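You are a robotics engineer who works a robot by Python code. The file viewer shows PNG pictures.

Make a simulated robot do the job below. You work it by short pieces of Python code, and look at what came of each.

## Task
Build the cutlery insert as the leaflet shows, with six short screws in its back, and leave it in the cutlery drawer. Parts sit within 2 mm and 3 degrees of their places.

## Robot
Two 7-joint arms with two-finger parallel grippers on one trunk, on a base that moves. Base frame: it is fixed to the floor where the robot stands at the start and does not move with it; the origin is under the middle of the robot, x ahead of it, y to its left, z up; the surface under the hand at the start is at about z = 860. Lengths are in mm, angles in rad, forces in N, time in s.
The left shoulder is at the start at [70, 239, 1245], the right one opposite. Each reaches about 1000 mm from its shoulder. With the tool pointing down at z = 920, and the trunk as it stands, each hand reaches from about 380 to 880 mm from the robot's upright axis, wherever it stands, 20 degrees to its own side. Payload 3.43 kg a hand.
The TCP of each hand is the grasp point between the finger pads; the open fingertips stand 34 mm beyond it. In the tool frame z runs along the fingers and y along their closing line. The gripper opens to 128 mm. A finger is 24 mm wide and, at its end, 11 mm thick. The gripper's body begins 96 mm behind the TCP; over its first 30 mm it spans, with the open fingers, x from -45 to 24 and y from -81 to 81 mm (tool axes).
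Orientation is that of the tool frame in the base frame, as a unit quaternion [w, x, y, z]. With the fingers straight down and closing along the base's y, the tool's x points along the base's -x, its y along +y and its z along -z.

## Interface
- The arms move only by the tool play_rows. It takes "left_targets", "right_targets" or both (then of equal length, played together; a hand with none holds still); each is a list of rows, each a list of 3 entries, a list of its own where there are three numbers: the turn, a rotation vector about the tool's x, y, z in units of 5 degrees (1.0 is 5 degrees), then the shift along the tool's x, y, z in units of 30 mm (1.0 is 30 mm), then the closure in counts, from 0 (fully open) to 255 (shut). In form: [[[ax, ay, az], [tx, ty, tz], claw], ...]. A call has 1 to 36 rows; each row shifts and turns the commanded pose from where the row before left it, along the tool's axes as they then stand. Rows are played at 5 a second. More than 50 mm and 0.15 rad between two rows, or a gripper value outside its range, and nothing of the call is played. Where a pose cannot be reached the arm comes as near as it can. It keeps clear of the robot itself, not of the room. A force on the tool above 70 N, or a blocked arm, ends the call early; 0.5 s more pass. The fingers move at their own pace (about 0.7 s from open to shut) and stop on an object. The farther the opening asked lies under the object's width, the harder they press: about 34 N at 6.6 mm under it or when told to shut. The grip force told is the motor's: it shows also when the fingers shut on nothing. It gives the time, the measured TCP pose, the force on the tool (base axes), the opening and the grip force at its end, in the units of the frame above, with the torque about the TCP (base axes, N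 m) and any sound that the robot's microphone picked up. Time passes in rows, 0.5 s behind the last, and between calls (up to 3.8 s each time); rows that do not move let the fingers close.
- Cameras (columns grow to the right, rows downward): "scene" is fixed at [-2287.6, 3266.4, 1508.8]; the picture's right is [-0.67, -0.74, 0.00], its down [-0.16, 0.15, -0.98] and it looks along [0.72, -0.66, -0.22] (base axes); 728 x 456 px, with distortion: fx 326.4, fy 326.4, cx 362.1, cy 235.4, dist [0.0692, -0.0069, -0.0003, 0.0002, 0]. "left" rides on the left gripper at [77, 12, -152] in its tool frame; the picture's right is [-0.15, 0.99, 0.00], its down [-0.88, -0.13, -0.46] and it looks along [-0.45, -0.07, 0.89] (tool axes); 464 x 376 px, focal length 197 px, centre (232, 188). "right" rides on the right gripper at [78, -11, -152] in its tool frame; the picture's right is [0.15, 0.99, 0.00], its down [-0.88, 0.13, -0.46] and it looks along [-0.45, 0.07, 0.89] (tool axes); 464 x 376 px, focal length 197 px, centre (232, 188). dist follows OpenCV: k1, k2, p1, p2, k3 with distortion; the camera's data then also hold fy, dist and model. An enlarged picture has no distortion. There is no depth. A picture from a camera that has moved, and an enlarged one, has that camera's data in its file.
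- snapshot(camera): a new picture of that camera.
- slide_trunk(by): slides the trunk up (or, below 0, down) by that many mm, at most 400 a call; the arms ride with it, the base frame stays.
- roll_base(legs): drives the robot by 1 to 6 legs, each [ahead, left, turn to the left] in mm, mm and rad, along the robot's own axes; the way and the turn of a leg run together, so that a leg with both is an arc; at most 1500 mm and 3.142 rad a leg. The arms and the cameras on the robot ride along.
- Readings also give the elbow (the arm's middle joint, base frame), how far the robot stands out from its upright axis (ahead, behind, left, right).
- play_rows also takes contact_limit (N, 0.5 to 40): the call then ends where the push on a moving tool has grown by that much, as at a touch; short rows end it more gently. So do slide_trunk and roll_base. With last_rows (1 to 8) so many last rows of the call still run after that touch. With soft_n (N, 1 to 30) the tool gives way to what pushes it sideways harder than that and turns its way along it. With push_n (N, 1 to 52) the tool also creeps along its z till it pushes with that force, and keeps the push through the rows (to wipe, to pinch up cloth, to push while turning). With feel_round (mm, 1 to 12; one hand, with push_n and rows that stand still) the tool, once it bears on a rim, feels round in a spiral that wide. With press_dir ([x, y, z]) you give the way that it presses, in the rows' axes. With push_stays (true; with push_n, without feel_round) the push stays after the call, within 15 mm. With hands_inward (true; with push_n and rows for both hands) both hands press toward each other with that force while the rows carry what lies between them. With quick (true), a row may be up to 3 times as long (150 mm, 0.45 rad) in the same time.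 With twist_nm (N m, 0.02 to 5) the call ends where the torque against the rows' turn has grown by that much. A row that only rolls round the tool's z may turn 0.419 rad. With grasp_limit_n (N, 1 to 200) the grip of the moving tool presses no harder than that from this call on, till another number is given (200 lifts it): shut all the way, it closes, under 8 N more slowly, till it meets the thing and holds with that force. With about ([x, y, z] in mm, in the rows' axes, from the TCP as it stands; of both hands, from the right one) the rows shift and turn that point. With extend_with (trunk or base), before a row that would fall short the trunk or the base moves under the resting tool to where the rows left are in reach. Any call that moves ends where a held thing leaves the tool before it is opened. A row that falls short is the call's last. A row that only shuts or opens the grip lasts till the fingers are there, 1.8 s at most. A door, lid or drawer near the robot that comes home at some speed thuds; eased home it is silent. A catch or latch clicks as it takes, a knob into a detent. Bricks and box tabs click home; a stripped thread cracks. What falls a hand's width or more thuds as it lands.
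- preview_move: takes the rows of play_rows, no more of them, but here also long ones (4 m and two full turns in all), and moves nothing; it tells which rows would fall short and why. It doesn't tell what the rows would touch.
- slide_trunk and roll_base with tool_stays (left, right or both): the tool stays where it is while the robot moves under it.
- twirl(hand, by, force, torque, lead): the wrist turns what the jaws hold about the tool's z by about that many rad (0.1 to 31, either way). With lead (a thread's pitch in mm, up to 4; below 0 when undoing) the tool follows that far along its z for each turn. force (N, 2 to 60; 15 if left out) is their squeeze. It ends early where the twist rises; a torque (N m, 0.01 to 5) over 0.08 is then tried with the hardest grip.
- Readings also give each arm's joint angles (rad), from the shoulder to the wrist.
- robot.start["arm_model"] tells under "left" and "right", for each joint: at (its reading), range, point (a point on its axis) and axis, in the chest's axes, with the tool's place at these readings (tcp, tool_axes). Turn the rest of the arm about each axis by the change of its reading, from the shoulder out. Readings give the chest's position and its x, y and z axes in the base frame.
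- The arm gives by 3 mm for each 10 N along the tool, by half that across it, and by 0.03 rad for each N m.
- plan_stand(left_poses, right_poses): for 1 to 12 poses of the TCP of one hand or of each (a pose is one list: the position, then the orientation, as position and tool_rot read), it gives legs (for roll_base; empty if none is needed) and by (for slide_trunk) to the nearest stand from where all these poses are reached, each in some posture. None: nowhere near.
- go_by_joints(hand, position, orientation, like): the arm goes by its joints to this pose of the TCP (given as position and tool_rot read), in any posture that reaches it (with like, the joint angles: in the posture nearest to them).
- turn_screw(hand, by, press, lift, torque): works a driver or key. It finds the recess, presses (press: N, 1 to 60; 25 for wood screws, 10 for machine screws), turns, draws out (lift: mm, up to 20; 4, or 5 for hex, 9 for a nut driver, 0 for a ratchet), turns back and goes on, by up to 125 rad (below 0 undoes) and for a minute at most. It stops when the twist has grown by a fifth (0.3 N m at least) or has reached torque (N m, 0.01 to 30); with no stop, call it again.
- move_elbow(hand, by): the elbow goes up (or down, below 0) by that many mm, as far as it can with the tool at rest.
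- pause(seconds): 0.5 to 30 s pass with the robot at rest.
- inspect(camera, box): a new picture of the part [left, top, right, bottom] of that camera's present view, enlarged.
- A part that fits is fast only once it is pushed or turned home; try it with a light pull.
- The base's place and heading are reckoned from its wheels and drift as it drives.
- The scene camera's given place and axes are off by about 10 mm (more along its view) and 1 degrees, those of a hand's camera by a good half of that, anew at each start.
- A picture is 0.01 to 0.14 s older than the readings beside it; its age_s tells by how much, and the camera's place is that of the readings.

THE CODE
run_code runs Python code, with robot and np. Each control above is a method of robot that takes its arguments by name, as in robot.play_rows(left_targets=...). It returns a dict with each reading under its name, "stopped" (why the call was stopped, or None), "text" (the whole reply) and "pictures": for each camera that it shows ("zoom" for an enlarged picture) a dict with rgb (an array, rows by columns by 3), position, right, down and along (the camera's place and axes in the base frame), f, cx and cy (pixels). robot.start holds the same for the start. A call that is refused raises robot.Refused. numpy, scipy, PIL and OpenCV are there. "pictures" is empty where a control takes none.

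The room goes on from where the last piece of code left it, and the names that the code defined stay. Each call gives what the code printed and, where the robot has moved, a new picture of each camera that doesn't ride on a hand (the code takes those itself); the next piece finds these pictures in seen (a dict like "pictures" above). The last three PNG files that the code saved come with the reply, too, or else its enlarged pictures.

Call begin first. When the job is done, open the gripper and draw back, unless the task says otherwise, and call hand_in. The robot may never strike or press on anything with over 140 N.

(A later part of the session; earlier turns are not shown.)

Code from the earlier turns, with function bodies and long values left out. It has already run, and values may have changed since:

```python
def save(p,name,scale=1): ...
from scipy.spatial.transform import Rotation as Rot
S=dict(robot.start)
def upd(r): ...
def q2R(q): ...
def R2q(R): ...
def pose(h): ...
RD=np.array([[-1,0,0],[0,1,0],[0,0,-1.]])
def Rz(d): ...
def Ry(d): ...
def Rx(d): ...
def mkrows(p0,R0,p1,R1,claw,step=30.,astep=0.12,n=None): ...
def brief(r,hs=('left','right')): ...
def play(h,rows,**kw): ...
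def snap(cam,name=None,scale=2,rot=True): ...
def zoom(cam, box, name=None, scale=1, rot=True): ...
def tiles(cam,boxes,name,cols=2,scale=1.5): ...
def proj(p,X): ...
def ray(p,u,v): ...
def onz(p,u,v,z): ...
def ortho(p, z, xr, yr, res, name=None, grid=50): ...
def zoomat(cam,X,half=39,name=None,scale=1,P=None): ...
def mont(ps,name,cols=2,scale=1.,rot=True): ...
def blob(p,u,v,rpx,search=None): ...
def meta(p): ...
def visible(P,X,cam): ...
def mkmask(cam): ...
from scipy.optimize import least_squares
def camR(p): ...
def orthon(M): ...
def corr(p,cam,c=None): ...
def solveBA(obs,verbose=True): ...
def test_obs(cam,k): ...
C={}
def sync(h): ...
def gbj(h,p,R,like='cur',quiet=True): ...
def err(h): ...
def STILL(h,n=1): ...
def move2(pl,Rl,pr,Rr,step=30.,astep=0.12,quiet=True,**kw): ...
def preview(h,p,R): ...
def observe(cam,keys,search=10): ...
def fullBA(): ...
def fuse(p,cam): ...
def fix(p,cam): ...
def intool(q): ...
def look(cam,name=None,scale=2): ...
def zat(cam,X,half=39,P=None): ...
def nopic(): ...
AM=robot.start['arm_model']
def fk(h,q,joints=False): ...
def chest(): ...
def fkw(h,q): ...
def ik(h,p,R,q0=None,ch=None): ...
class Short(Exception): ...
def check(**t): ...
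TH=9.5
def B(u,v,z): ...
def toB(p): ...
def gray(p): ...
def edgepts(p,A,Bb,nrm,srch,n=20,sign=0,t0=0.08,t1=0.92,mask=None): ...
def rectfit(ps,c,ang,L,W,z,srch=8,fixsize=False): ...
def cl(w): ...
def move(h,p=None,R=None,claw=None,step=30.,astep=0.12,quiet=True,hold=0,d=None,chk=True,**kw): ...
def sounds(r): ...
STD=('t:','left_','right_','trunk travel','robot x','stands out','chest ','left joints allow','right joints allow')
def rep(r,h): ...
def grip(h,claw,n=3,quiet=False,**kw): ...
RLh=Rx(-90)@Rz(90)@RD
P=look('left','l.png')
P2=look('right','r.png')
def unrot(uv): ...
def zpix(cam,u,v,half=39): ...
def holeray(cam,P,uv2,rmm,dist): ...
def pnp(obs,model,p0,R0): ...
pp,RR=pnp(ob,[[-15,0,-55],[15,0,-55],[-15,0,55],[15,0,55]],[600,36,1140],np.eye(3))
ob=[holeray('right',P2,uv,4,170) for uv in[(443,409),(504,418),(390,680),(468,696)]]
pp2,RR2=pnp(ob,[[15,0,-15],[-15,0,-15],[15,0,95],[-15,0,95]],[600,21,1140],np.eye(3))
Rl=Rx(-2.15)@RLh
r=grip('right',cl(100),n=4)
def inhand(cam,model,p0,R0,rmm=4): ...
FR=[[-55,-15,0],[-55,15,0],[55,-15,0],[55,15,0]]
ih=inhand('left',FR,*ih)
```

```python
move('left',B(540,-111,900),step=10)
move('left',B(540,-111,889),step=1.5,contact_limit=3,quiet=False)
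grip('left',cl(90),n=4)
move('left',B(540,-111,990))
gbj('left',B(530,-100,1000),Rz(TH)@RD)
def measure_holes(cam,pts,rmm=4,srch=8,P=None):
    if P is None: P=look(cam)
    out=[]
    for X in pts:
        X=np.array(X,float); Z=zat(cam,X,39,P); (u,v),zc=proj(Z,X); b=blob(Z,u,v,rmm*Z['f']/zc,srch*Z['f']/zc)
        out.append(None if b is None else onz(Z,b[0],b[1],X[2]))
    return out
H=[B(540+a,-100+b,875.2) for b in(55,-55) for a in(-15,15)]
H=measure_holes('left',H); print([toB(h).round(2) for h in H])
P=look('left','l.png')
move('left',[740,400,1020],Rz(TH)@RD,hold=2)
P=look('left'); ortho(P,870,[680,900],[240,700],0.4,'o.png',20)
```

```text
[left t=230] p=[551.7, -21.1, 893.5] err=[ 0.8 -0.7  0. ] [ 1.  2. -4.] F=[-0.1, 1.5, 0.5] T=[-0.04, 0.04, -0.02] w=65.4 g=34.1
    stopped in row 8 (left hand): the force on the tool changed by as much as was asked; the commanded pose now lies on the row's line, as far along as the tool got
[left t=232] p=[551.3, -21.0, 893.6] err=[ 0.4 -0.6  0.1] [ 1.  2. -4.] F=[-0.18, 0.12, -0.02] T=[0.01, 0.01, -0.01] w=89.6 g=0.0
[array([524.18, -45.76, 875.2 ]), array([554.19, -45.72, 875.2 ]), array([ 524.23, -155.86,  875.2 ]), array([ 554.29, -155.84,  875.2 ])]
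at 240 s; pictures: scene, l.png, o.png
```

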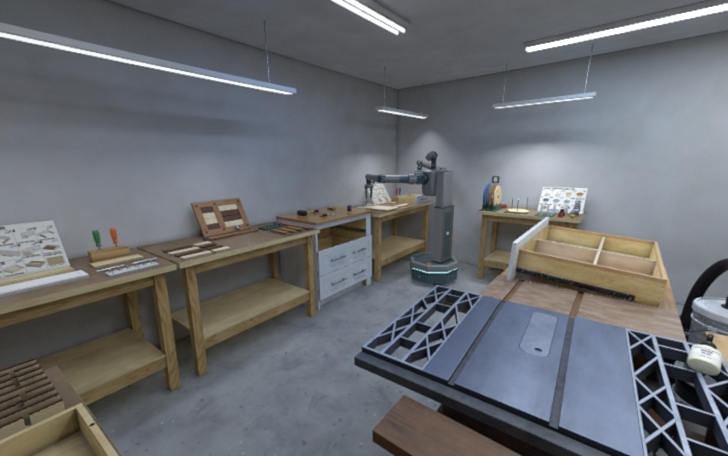

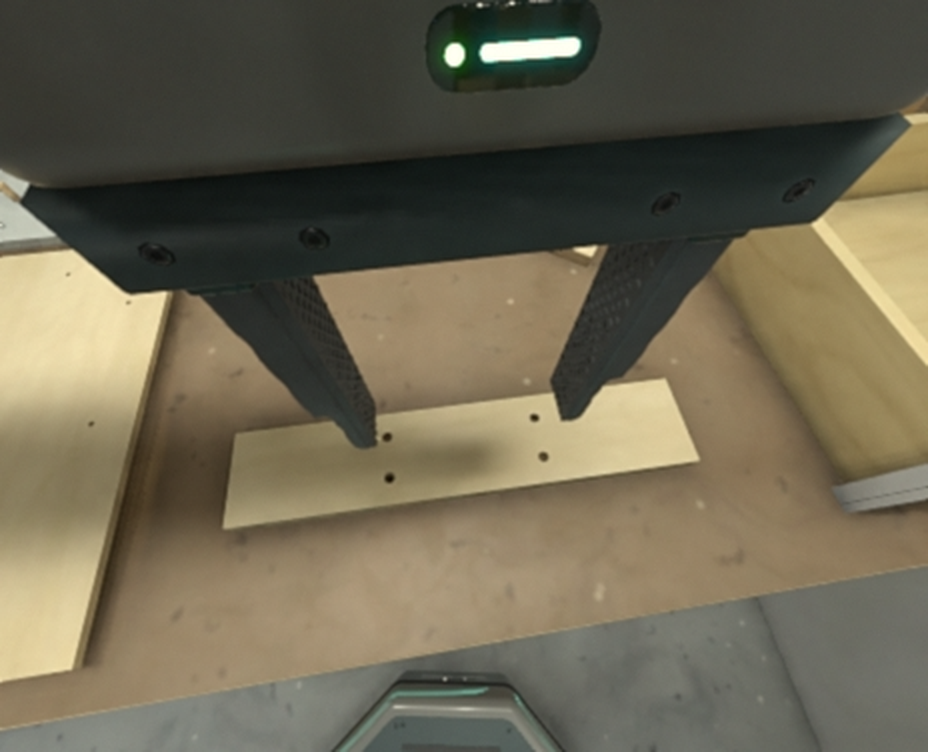

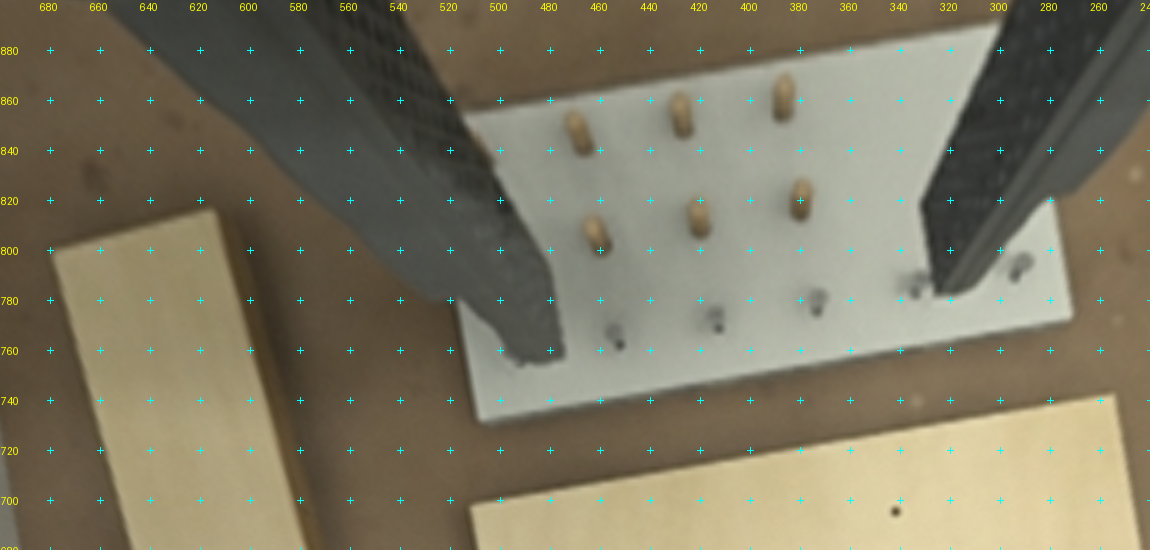

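```python
for h,p in[('left',[855,387,905]),('left',[835,506,905]),('left',[730,625,896]),('right',[1075,-335,896]),('right',[1075,-495,896])]:
    print(h,p,ik(h,p,Rz(TH)@RD)[1:])
move('left',[600,350,1100],Rz(TH)@RD)
gbj('right',[330,-380,1000],Rz(TH)@RD)
print(S['right_elbow'],S['stands out'])
P=look('right','r.png')
ortho(P,0,[0,900],[-900,400],2,'o.png',100)
```

```text
left [855, 387, 905] (np.float64(16.936044806582252), np.float64(0.10063591947006162))
left [835, 506, 905] (np.float64(24.60612478152137), np.float64(0.15993168429013674))
left [730, 625, 896] (np.float64(16.284818132505812), np.float64(0.13291985467304185))
right [1075, -335, 896] (np.float64(126.4459565361221), np.float64(0.6032915121768061))
right [1075, -495, 896] (np.float64(143.203043812121), np.float64(0.6887132803580355))
Traceback (most recent call last):
  File "code26", line 5, in <module>
    gbj('right',[330,-380,1000],Rz(TH)@RD)
    ~~~^^^^^^^^^^^^^^^^^^^^^^^^^^^^^^^^^^^
  File "code13", line 8, in gbj
    r=upd(robot.go_by_joints(hand=h,position=[float(x) for x in p],orientation=R2q(R),**kw))
          ~~~~~~~~~~~~~~~~~~^^^^^^^^^^^^^^^^^^^^^^^^^^^^^^^^^^^^^^^^^^^^^^^^^^^^^^^^^^^^^^^
Refused: it found no way there; nothing moved
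at 242 s; pictures: scene
```

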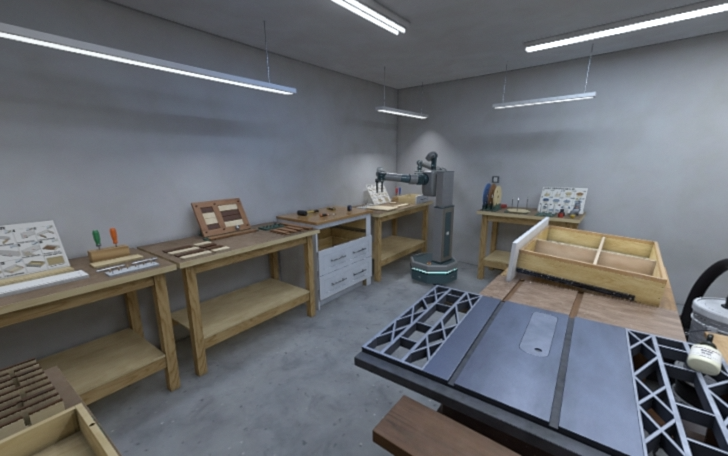

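```python
for h in('left',):
    for q4 in(0.085,0.3,0.6,1.0,2.0,2.5):
        q=np.array(AM[h]['at']);q[3]=q4; _,_,pts=fk(h,q,True); print(q4,np.linalg.norm(pts[5]-pts[1]).round(0))
for p in([330,430,1050],[300,430,1000],[330,400,980],[280,480,1000]):
    print(p,ik('left',p,Rz(TH)@RD)[1:])
move('left',[400,450,1050],Rz(TH)@RD)
move('left',[310,480,1010],Rz(TH)@RD,hold=2)
print(S['left_elbow'],S['stands out'])
P=look('left','l.png')
ortho(P,0,[0,900],[-600,900],2,'o.png',100)
```

```text
0.085 767.0
0.3 766.0
0.6 751.0
1.0 704.0
2.0 475.0
2.5 315.0
[330, 430, 1050] (np.float64(1.1565603083131106), np.float64(0.006757195549155801))
[300, 430, 1000] (np.float64(12.181617437792998), np.float64(0.0717852572101644))
[330, 400, 980] (np.float64(8.844688962846256), np.float64(0.05215142719906051))
[280, 480, 1000] (np.float64(3.52726503998198), np.float64(0.020811464099039317))
[26.0, 665.7, 1239.8] [589.0, 299.0, 741.0, 659.0]
at 246 s; pictures: scene, l.png, o.png
```

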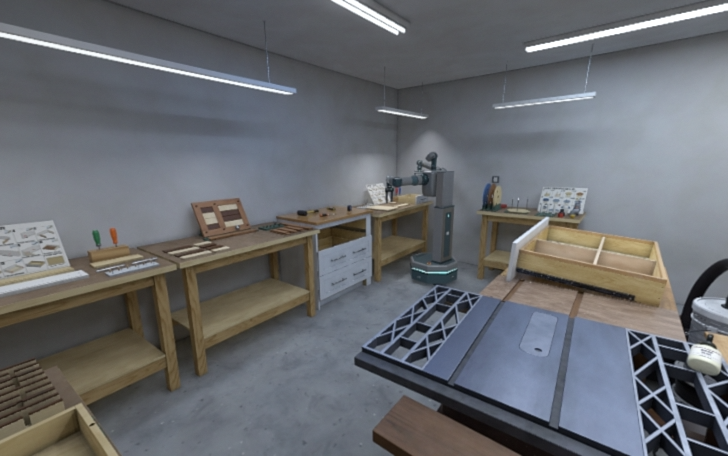

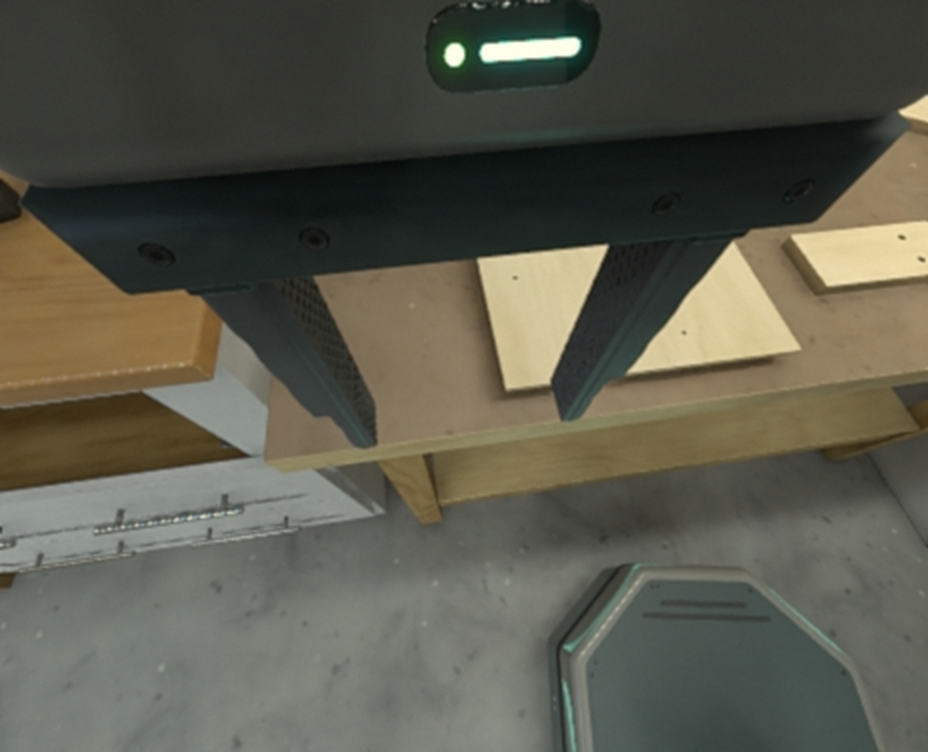

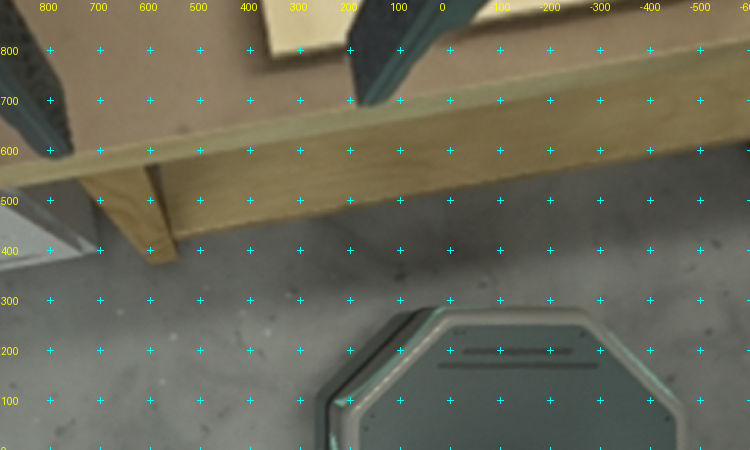

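```python
def basepose(): return np.array(S['robot x, y, heading'],float)
def roll(legs,**kw):
    r=upd(robot.roll_base(legs=[[float(x) for x in l] for l in legs],**kw)); sync('left');sync('right')
    print('base',S['robot x, y, heading'],toB([*basepose()[:2],0]).round(0),'stopped',r['stopped'],'out',S['stands out'])
    for ln in r['text'].split('\n'):
        if not ln.startswith(STD): print('   ',ln[:300])
    return r
def base_turn(deg):
    return roll([[0,0,np.radians(TH+deg)-basepose()[2]]])
def base_to(u,v):
    b=basepose(); d=Rz(-np.degrees(b[2]))@(B(u,v,0)-np.array([b[0],b[1],0])); return roll([[d[0],d[1],0]])
def trunk(by,**kw):
    r=upd(robot.slide_trunk(by=by,**kw)); sync('left');sync('right'); print('trunk',S['chest position'],r['stopped']); return r
move('left',[450,380,1150],Rz(TH)@RD)
move('right',[480,-300,1220],Rz(-30)@RD)
print(S['right_elbow'])
base_turn(35)
base_to(60,-330)
print(toB(S['right_elbow']),toB(S['right_position']))
base_to(130,-330)
print(toB(S['right_elbow']),toB(S['right_position']))
P=look('right','r.png')
```

```text
[312.4, -578.3, 1348.4]
base [1.3, -1.9, 0.778] [ 1. -2.  0.] stopped None out [535.0, 299.0, 706.0, 651.0]
base [118.4, -310.8, 0.773] [  65. -326.    0.] stopped None out [534.0, 299.0, 706.0, 652.0]
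[ 649.63991333 -623.87761862 1346.4       ] [ 630.32106018 -301.87298835 1217.4       ]
base [182.1, -304.8, 0.776] [ 129. -331.    0.] stopped None out [533.0, 299.0, 708.0, 650.0]
[ 712.17762052 -623.39266664 1347.5       ] [ 693.7440244  -305.18623595 1217.7       ]
at 257 s; pictures: scene, r.png
```

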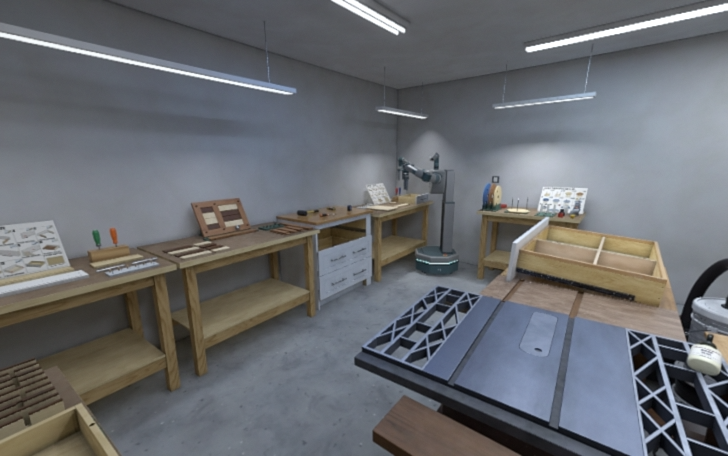

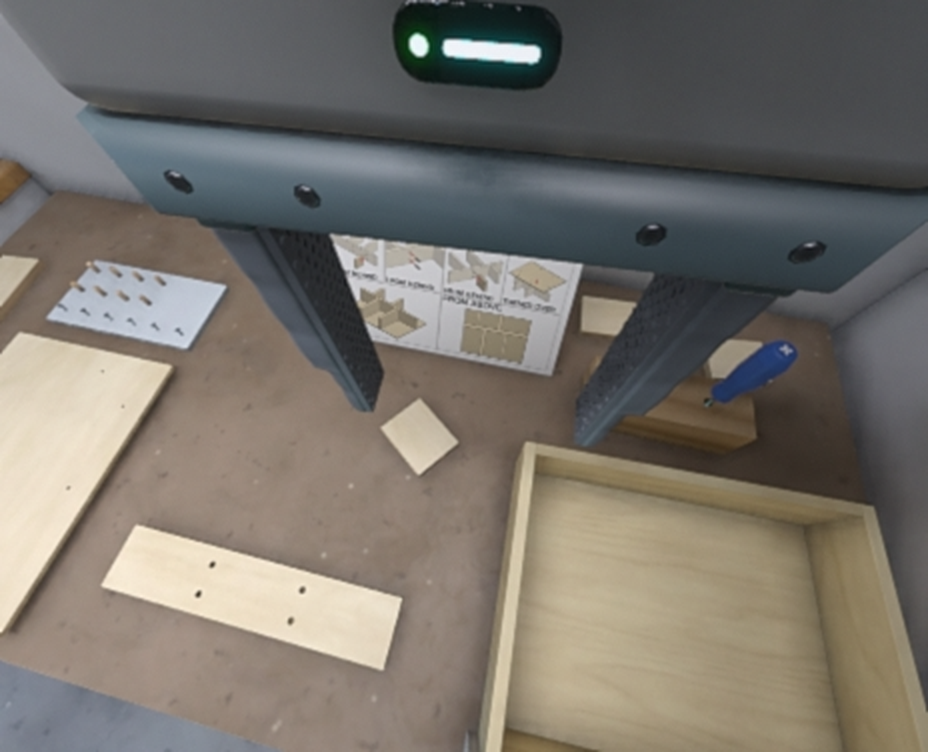

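```python
def inB(p):
    q=dict(p)
    for k in('position','right','down','along'): q[k]=toB(p[k])
    return q
def orthoB(p,*a,**k): return ortho(inB(p),*a,**k)
def RB(yaw=0,pit=0,rol=0): return Rz(TH+yaw)@Ry(pit)@Rx(rol)@RD
gbj('right',B(700,-320,1210),RB(0))
move('right',B(880,-480,1190),RB(0),hold=2); print(toB(S['right_elbow']))
grip('right',0,quiet=True)
PA=look('right','r.png')
move('right',B(940,-590,1170),RB(0),hold=2); print(toB(S['right_elbow']))
PB=look('right','r2.png')
orthoB(PB,875.2,[820,1120],[-850,-330],0.5,'o.png',20)
```

```text
[ 681.08993778 -723.1295504  1296.9       ]
[ 661.88728266 -749.42076636 1284.9       ]
at 263 s; pictures: scene, r.png, r2.png, o.png
```

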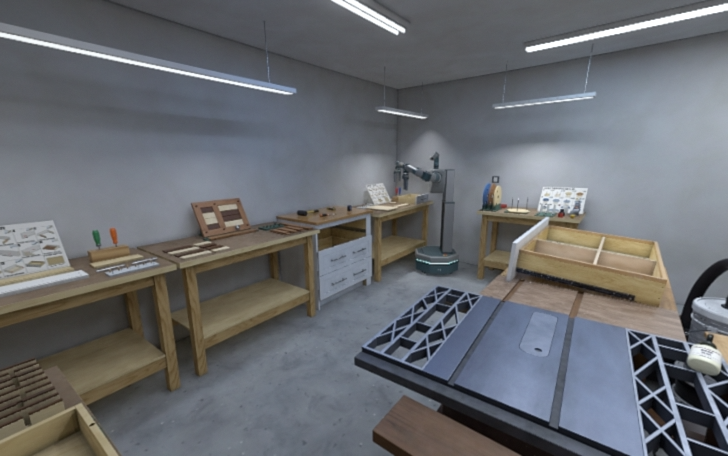

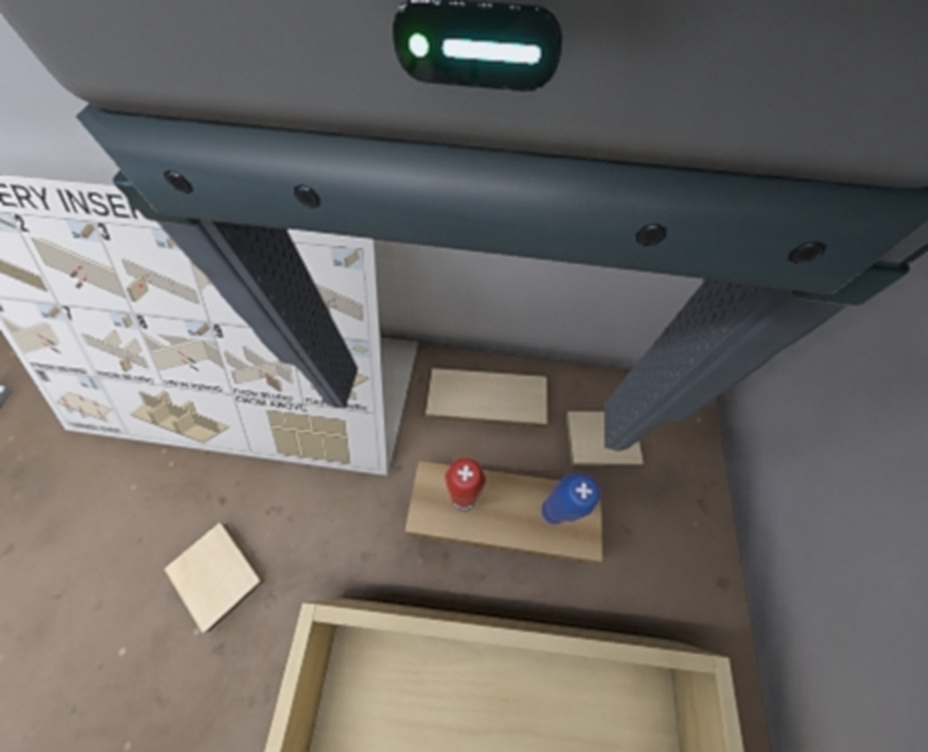

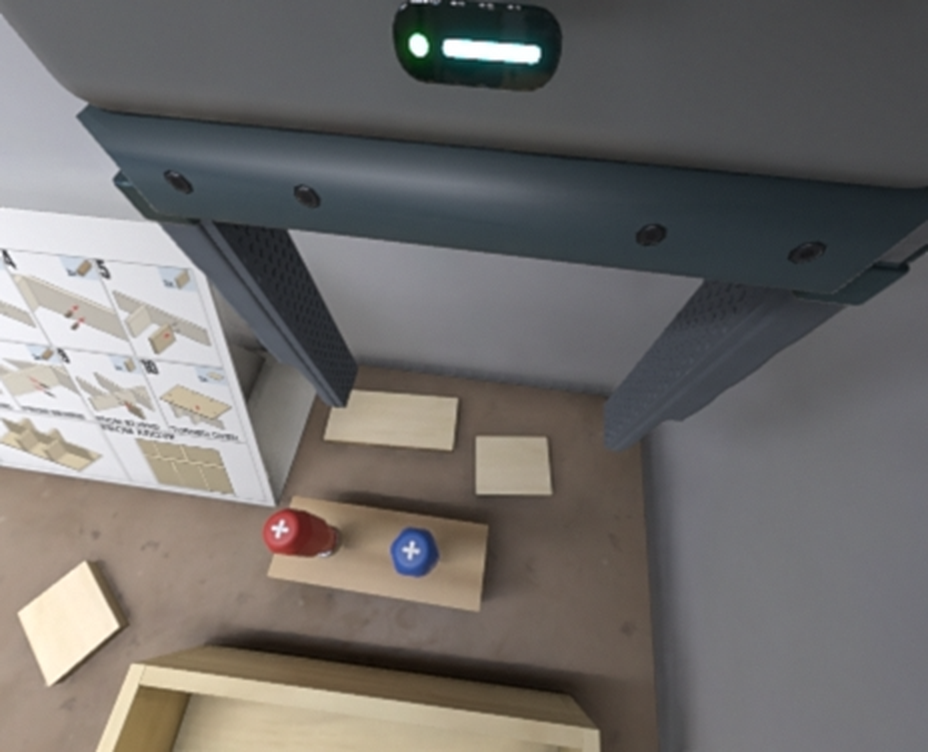

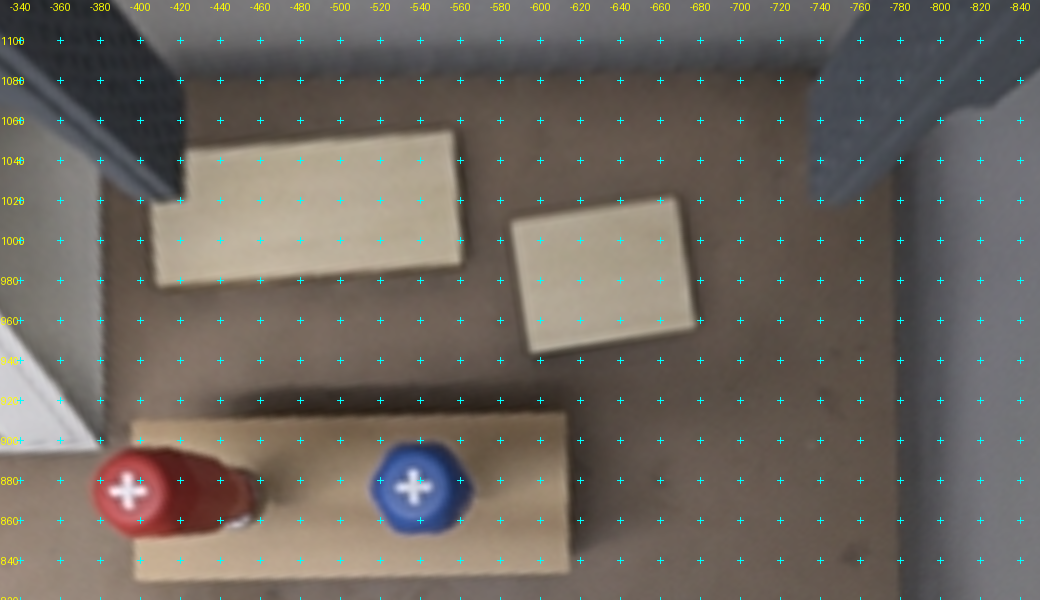

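```python
print(err('right'),S['right_force'],S['stands out'])
def elbow(h,by):
    r=upd(robot.move_elbow(hand=h,by=by)); print('elbow',toB(S[h+'_elbow']).round(0),err(h),r['stopped'],S[h+'_joint angles']); 
    for ln in r['text'].split('\n'):
        if not ln.startswith(STD): print('   ',ln[:300])
elbow('right',120)
def tri(obs):
    A=np.zeros((3,3));b=np.zeros(3)
    for p,uv in obs:
        d=ray(p,*uv); M=np.eye(3)-np.outer(d,d); A+=M;b+=M@p['position']
    X=np.linalg.solve(A,b); e=[np.linalg.norm(np.cross(X-p['position'],ray(p,*uv))) for p,uv in obs]
    return X,np.round(e,2)
for n,a,b in[('red',(465,473),(280,529)),('blue',(584,491),(412,551)),('blockFL',(406,532),(268,575)),('blockBR',(601,478),(488,524)),('leaf foot',(388,473),(276,503)),('drawer BL',(302,604),(131,663)),('drawer BR',(729,657),(598,730))]:
    X,e=tri([(PA,unrot(a)),(PB,unrot(b))]); print(n,toB(X).round(1),e)
nopic()
```

```text
(array([-0.4,  0.4, -0.7]), array([ 4.,  2., -2.])) [-0.3, -0.7, 0.1] [574.0, 299.0, 707.0, 751.0]
elbow [ 639. -752. 1369.] (array([-0.4,  0.7, -0.3]), array([ 4.,  0., -2.])) None [2.578, 1.225, -2.522, 1.335, -1.292, 1.66, -2.56]
    right hand out of reach, approached as far as the arm can: row 1
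red [ 869.4 -477.  1056.2] [0.47 0.47]
blue [ 870.3 -562.5 1055.8] [0.47 0.47]
blockFL [ 833.3 -423.3  929.6] [1.73 1.73]
blockBR [ 909.1 -608.8  944.5] [2.43 2.43]
leaf foot [ 898.6 -377.3  868.9] [1.6 1.6]
drawer BL [ 760.5 -351.5  951.9] [1.34 1.34]
drawer BR [ 780.4 -705.7  956.6] [0.6 0.6]
at 265 s; pictures: scene, n.png
```

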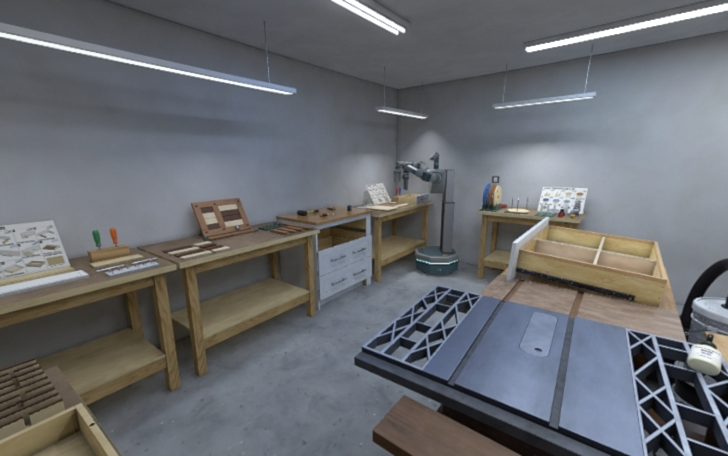

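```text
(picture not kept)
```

```python
move('right',B(900,-600,1200),RB(0)) if False else None
base_to(133,-240)
print(toB(S['right_elbow']),toB(S['right_position']))
gbj('right',B(930,-520,1180),RB(0)); print(toB(S['right_elbow']))
PA=look('right','r.png')
orthoB(PA,875.2,[820,1120],[-850,-330],0.5,'o.png',20)
mont([zat('right',B(1016,-483,875),60,PA),zat('right',B(983,-631,875),50,PA)],'z1.png',scale=1.3)
```

```text
base [171.9, -210.7, 0.772] [ 135. -236.    0.] stopped None out [573.0, 299.0, 705.0, 752.0]
[ 645.34267552 -658.64518608 1366.4       ] [ 943.78095685 -501.4458151  1169.3       ]
[ 638.88480947 -679.05929802 1336.8       ]
at 268 s; pictures: scene, r.png, o.png, z1.png
```

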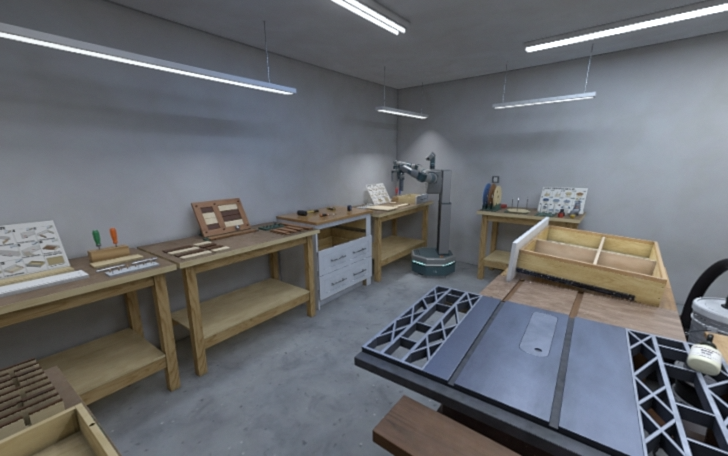

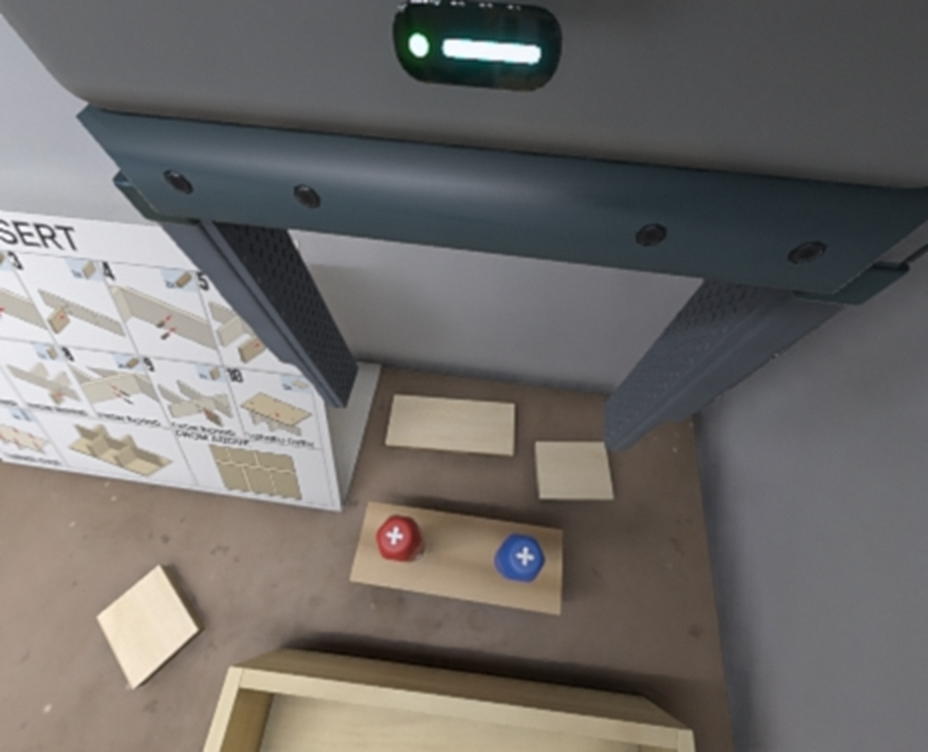

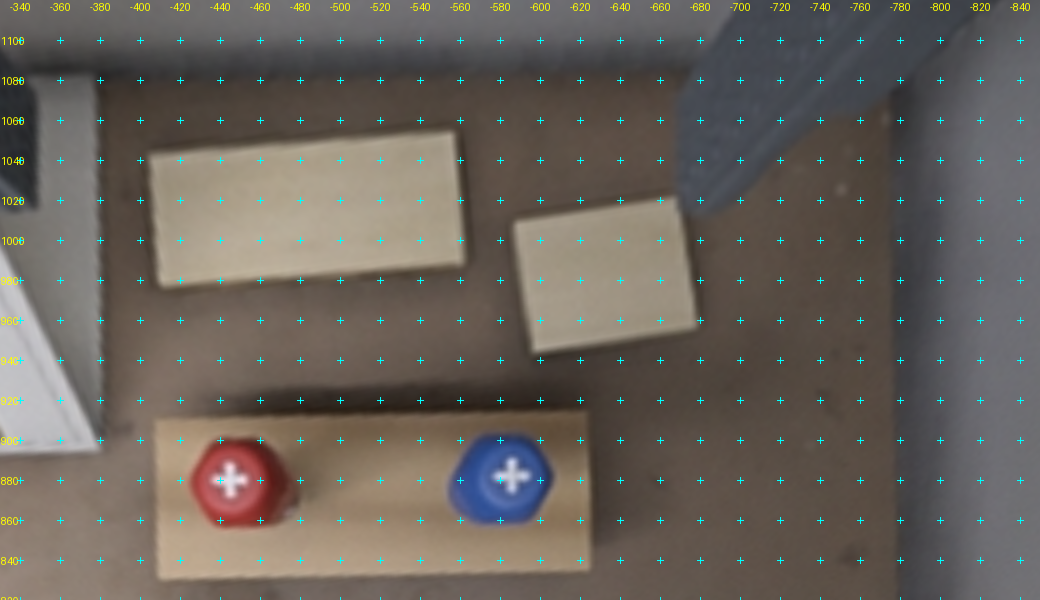

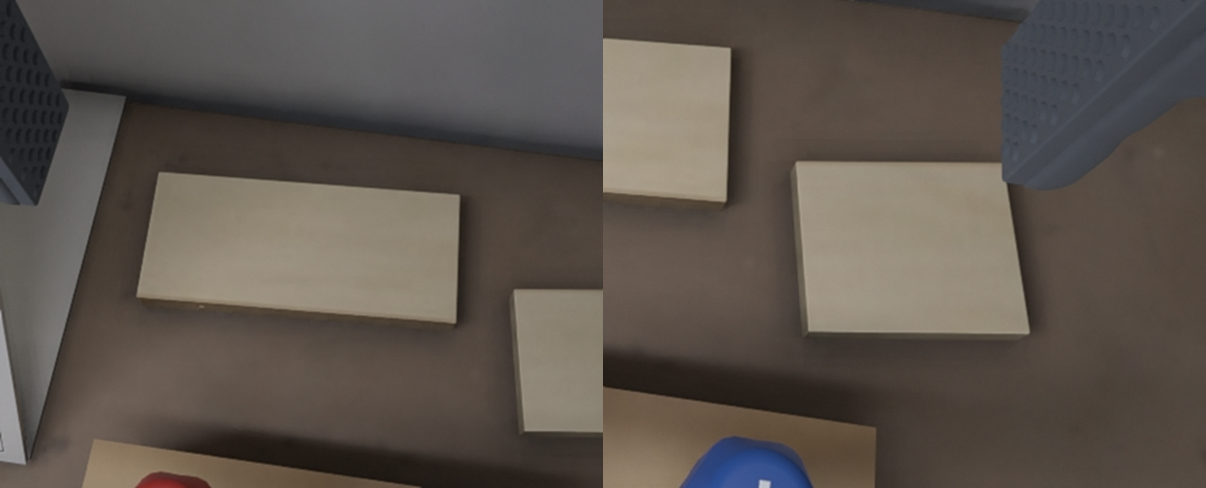

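```python
L2=rectfit(PA,B(1016,-484,0)[:2],TH+94,153,66,875.2); Z=zat('right',B(983,-631,875),50,PA); S2=rectfit(Z,B(983,-632,0)[:2],TH+98,82.5,66,875.2)
move('right',B(880,-500,1200),RB(-20,-25),hold=2); print(toB(S['right_elbow']))
PC=look('right','r.png')
move('right',B(760,-350,1220),RB(-55,-15),hold=2); print(toB(S['right_elbow']))
PD=look('right','r2.png')
move('right',B(720,-250,1180),RB(-45),hold=2); print(toB(S['right_elbow']))
print(toB(C['left'][0]))
move('left',B(380,230,1250),RB(30))
move('left',B(450,100,1290),RB(-50,-70),hold=2)
PE=look('left','l.png')
```

```text
rect [1081.63 -308.88  103.78  153.47   66.35] n [20, 20, 20, 20] mad 0.12
rect [1073.91 -461.83  108.13   82.36   65.86] n [20, 20, 20, 20] mad 0.02
[ 606.66928909 -718.88843618 1279.9       ]
[ 660.61989302 -626.72894217 1389.7       ]
[ 682.71008123 -584.39428042 1398.2       ]
[ 285.62914088  328.4622564  1151.1       ]
at 280 s; pictures: scene, r.png, r2.png, l.png
```

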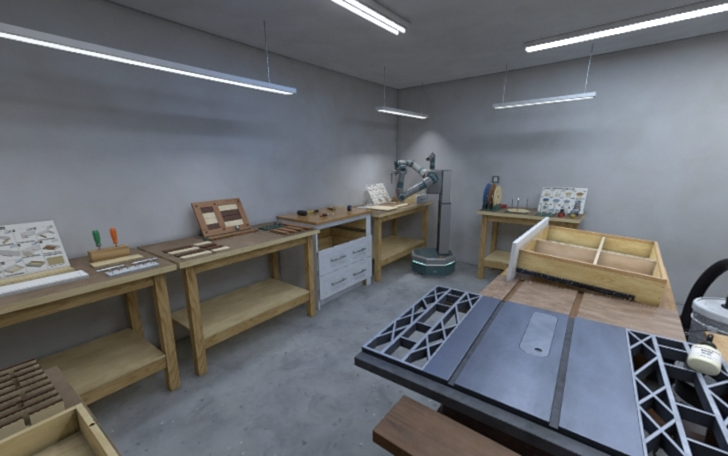

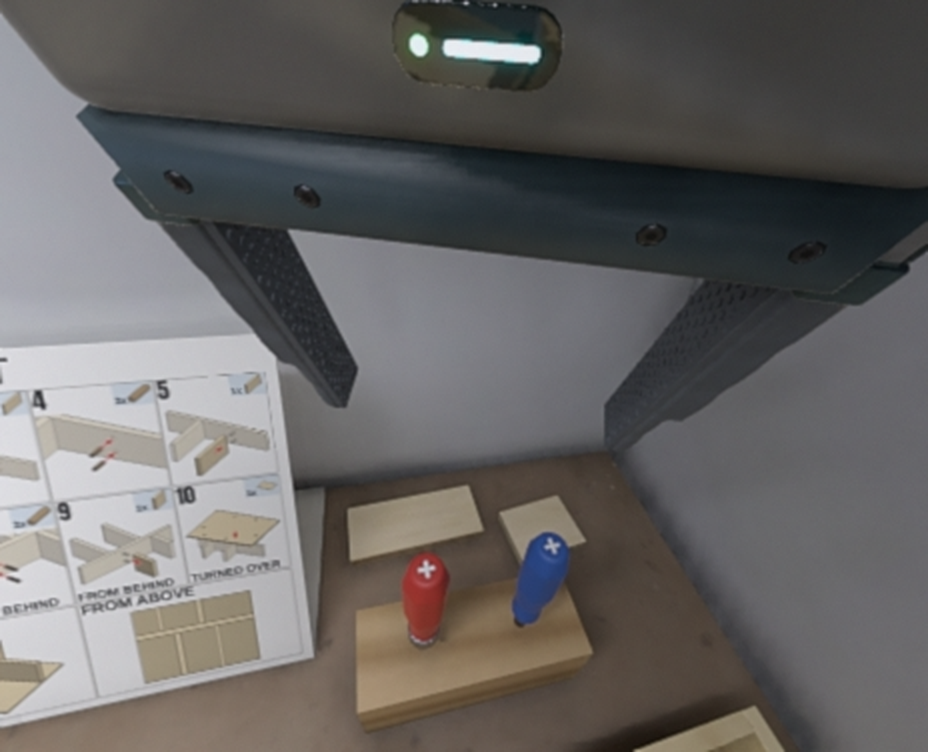

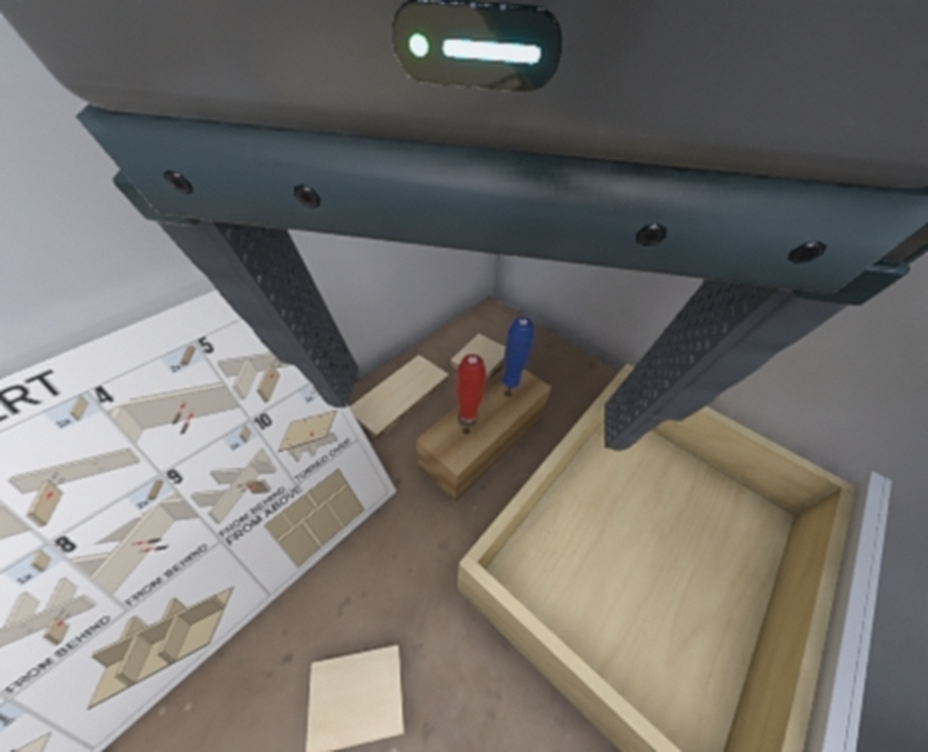

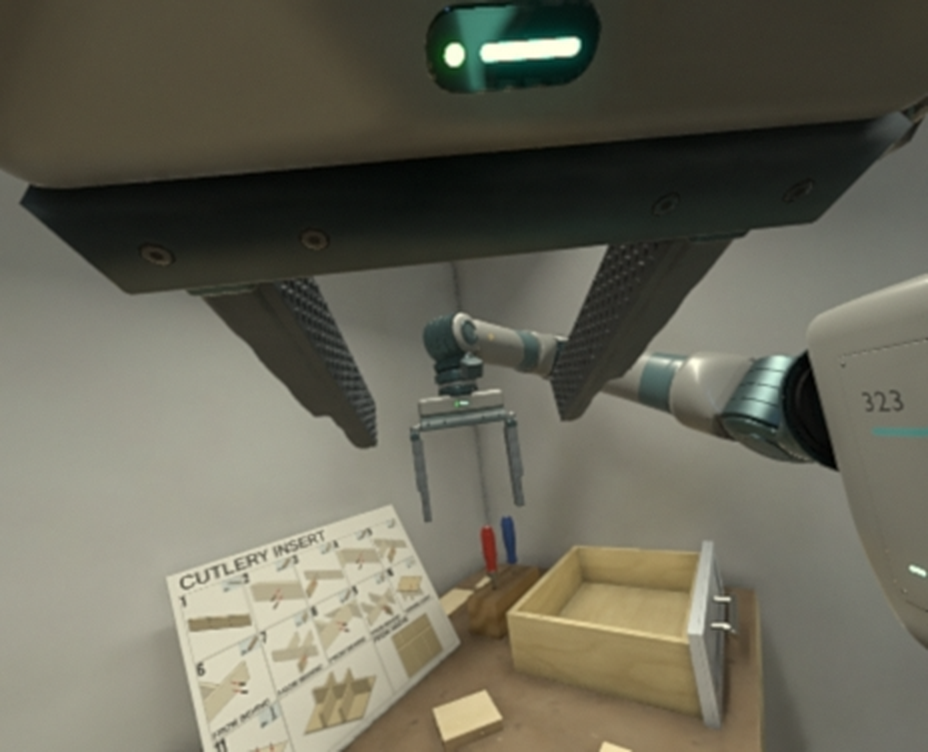

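```python
print('left elbow',toB(S['left_elbow']))
for p,uv in[(PD,(497,270)),(PE,(480,470)),(PE,(455,280)),(PC,(607,430))]:
    o=toB(p['position']);d=toB(ray(p,*unrot(uv))); print(o.round(0),[(v,round(o[0]+d[0]*(v-o[1])/d[1],0)) for v in(-800,-815,-830)])
print('bench corner',toB(onz(PD,*unrot((494,298)),860)),toB(onz(PC,*unrot((610,452)),860)))
tp,tR=pose('right')
Z=zat('left',tp+[0,0,130],70,PE)
# rectify onto the tool's y-z plane
q=dict(Z); M=np.array([[0,0,-1],[0,1,0],[1,0,0]])@tR.T
q['position']=M@(Z['position']-tp)
for k in('right','down','along'): q[k]=M@Z[k]
ortho(q,10,[-60,320],[-150,150],0.5,'o.png',20)
print('leaflet top',[toB(tri([(PC,unrot(a)),(PE,unrot(b))])[0]).round(0) for a,b in[((275,332),(391,505))]])
```

```text
left elbow [ 332.49852562  252.28180763 1038.3       ]
[ 687. -261. 1344.] [(-800, np.float64(1097.0)), (-815, np.float64(1108.0)), (-830, np.float64(1119.0))]
[ 350.  237. 1272.] [(-800, np.float64(1101.0)), (-815, np.float64(1111.0)), (-830, np.float64(1122.0))]
[ 350.  237. 1272.] [(-800, np.float64(1096.0)), (-815, np.float64(1107.0)), (-830, np.float64(1117.0))]
[ 752. -460. 1305.] [(-800, np.float64(1132.0)), (-815, np.float64(1149.0)), (-830, np.float64(1166.0))]
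bench corner [1083.18422364 -783.35962654  860.        ] [1091.47215189 -785.02272927  860.        ]
leaflet top [array([1048., -374., 1125.])]
at 280 s; pictures: o.png
```

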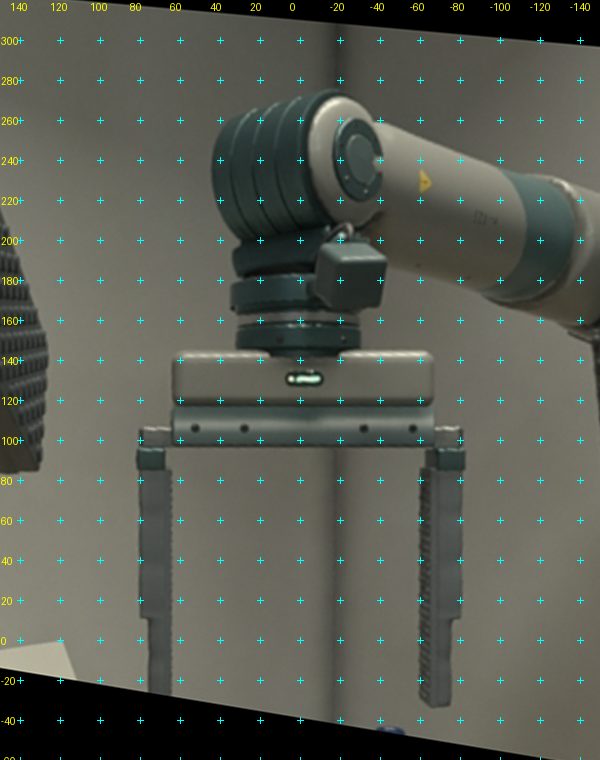

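```python
move('left',B(400,200,1290),RB(0,-30))
move('left',B(300,330,1200),RB(35))
print('left elbow',toB(S['left_elbow']))
def el(h): print(h,'elbow',toB(S[h+'_elbow']).round(0),S[h+'_joint angles'])
grip('right',cl(90),quiet=True)
move('right',B(720,-250,1180),RB(-150)); el('right')
move('right',B(720,-250,1180),RB(-240)); el('right')
move('right',B(900,-490,1190),RB(-240)); el('right')
q=S['right_joint angles']
for z in(1190,1100,1000,896):
    q,e1,e2=ik('right',[L2[0],L2[1],z],Rz(L2[2]-360)@RD,q); print(z,q.round(2),round(e1,1),toB(fkw('right',q)[2][3]).round(0))
```

```text
left elbow [  -7.64889203  418.40054308 1311.7       ]
right elbow [ 672. -589. 1417.] [2.423, 1.03, -2.152, 2.08, -1.133, 1.536, 1.0]
right elbow [ 668. -585. 1423.] [2.456, 1.016, -2.203, 2.08, -1.122, 1.506, 2.562]
right elbow [ 635. -682. 1330.] [2.477, 1.344, -2.185, 1.511, -1.4, 1.855, 1.787]
1190 [ 2.2   1.06 -2.18  0.91 -1.31  1.72  1.88] 0.0 [ 697. -579. 1368.]
1100 [ 2.09  1.13 -2.2   1.03 -1.31  1.56  1.93] 0.0 [ 697. -597. 1331.]
1000 [ 1.92  1.15 -2.21  1.06 -1.29  1.37  1.94] 0.0 [ 703. -598. 1295.]
896 [ 1.7   1.11 -2.21  1.01 -1.22  1.17  1.91] 0.0 [ 715. -581. 1253.]
at 296 s; pictures: scene
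```

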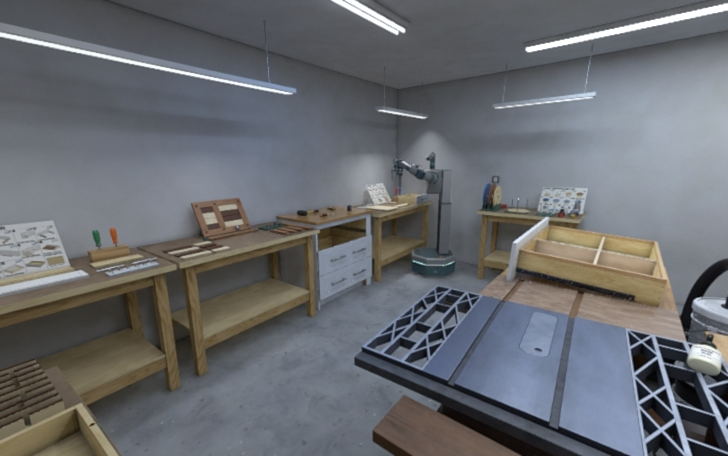

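```python
Rg=Rz(L2[2]-360)@RD
move('right',B(985,-490,1180),Rg,step=20); el('right')
move('right',[L2[0],L2[1],1150],Rg,step=10,contact_limit=8); el('right')
move('right',[L2[0],L2[1],950],Rg,step=10,contact_limit=8,quiet=False); el('right')
P=look('right','r.png')
L2=rectfit(P,L2[:2],L2[2],153.5,66,875.2,fixsize=True)
```

```text
right elbow [ 674. -625. 1355.] [2.295, 1.173, -2.194, 1.136, -1.358, 1.728, 1.997]
right elbow [ 691. -598. 1351.] [2.176, 1.114, -2.183, 1.009, -1.326, 1.653, 1.925]
[right t=308] p=[1081.4, -309.4, 948.7] err=[-0.2 -0.5 -1.3] [ 0. -3.  6.] F=[0.1, 0.5, -0.5] T=[0.0, -0.01, -0.01] w=90.3 g=0.0
right elbow [ 703. -602. 1271.] [1.799, 1.169, -2.138, 1.082, -1.318, 1.297, 1.953]
rect [1081.64 -309.91  103.87  152.25   65.47] n [20, 20, 20, 20] mad 0.05
at 308 s; pictures: scene, r.png
```

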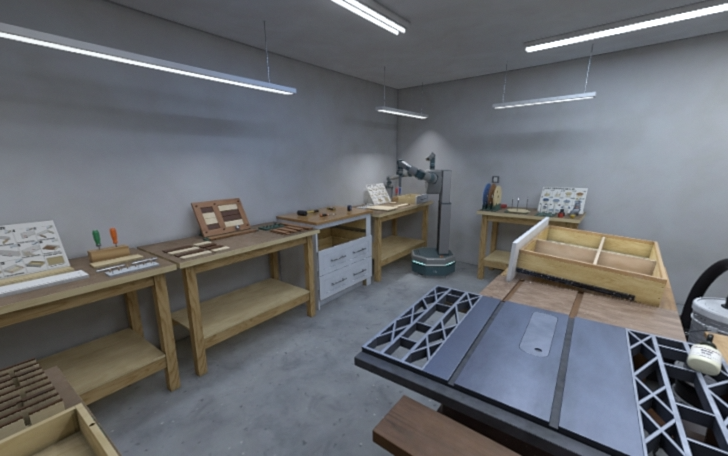

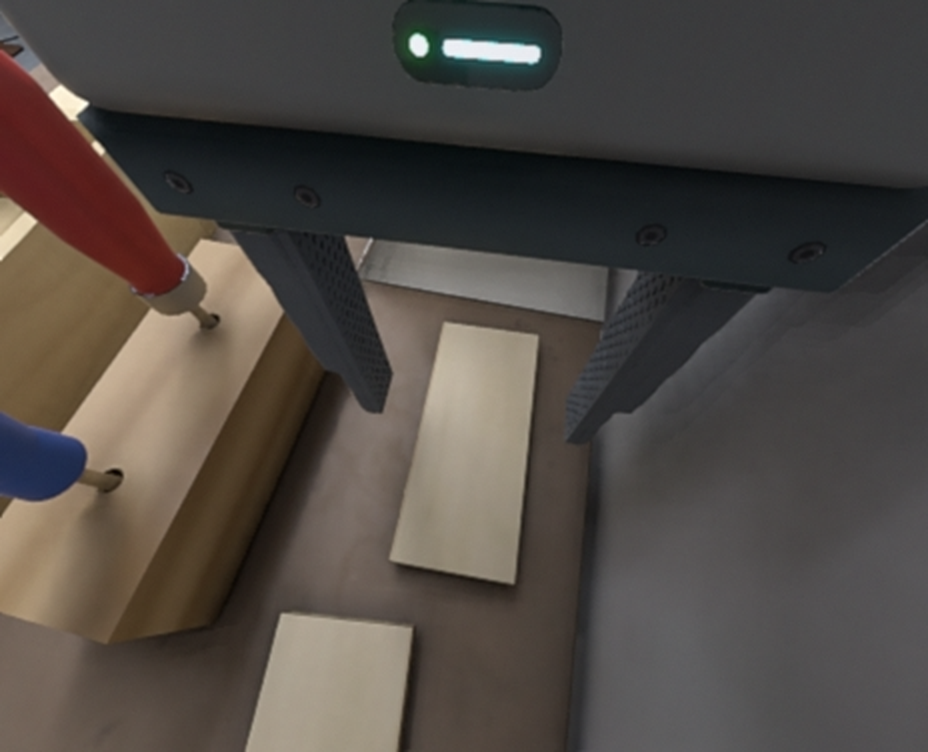

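```python
def pick_flat(h,xy,R):
    move(h,[xy[0],xy[1],915],R,step=10,contact_limit=6)
    r=move(h,[xy[0],xy[1],899],R,step=4,contact_limit=4)
    if r['stopped']: raise Short('touched early')
    r=move(h,[xy[0],xy[1],890],R,step=1,contact_limit=2)
    move(h,d=[0,0,0.8])
    grip(h,cl(70),n=2,quiet=True)
    grip(h,255,n=4)
    move(h,d=[0,0,20],step=5,hold=2,quiet=False)
pick_flat('right',L2[:2],Rg)
def inhand_rect(cam,x0,L,z=19.5):
    P=intool(look(cam))
    # flip to a z-up frame: X=x, Y=-y, Z=-z
    q=dict(P);M=np.diag([1,-1,-1.])
    for k in('position','right','down','along'): q[k]=M@P[k]
    q['f']=P['f']+4
    q['f']=P['f']
    return q
Pa=look('right')
move('right',[L2[0],L2[1],1150],step=12,contact_limit=8); el('right')
Pb=look('right')
mont([Pa,Pb],'r.png',scale=1.3)
```

```text
[right t=314] p=[1082.9, -310.6, 893.9] err=[ 1.3 -0.7  0. ] [ 0. -3.  6.] F=[0.9, 0.1, 0.8] T=[-0.03, 0.0, 0.02] w=90.2 g=0.1
    stopped in row 7 (right hand): the force on the tool changed by as much as was asked; the commanded pose now lies on the row's line, as far along as the tool got
[right t=316] p=[1082.7, -308.6, 895.1] err=[1.1 1.3 0.4] [-2.  4. -4.] F=[0.06, -0.02, 0.02] T=[-0.01, 0.01, 0.0] w=65.6 g=34.0
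[right t=317] p=[1083.4, -309.7, 914.4] err=[ 1.8  0.2 -0.3] [-2.  4. -4.] F=[-0.12, 0.0, -1.13] T=[-0.01, 0.03, -0.03] w=65.6 g=34.1
right elbow [ 694. -598. 1337.] [2.096, 1.133, -2.026, 1.0, -1.403, 1.709, 1.936]
at 327 s; pictures: scene, r.png
```

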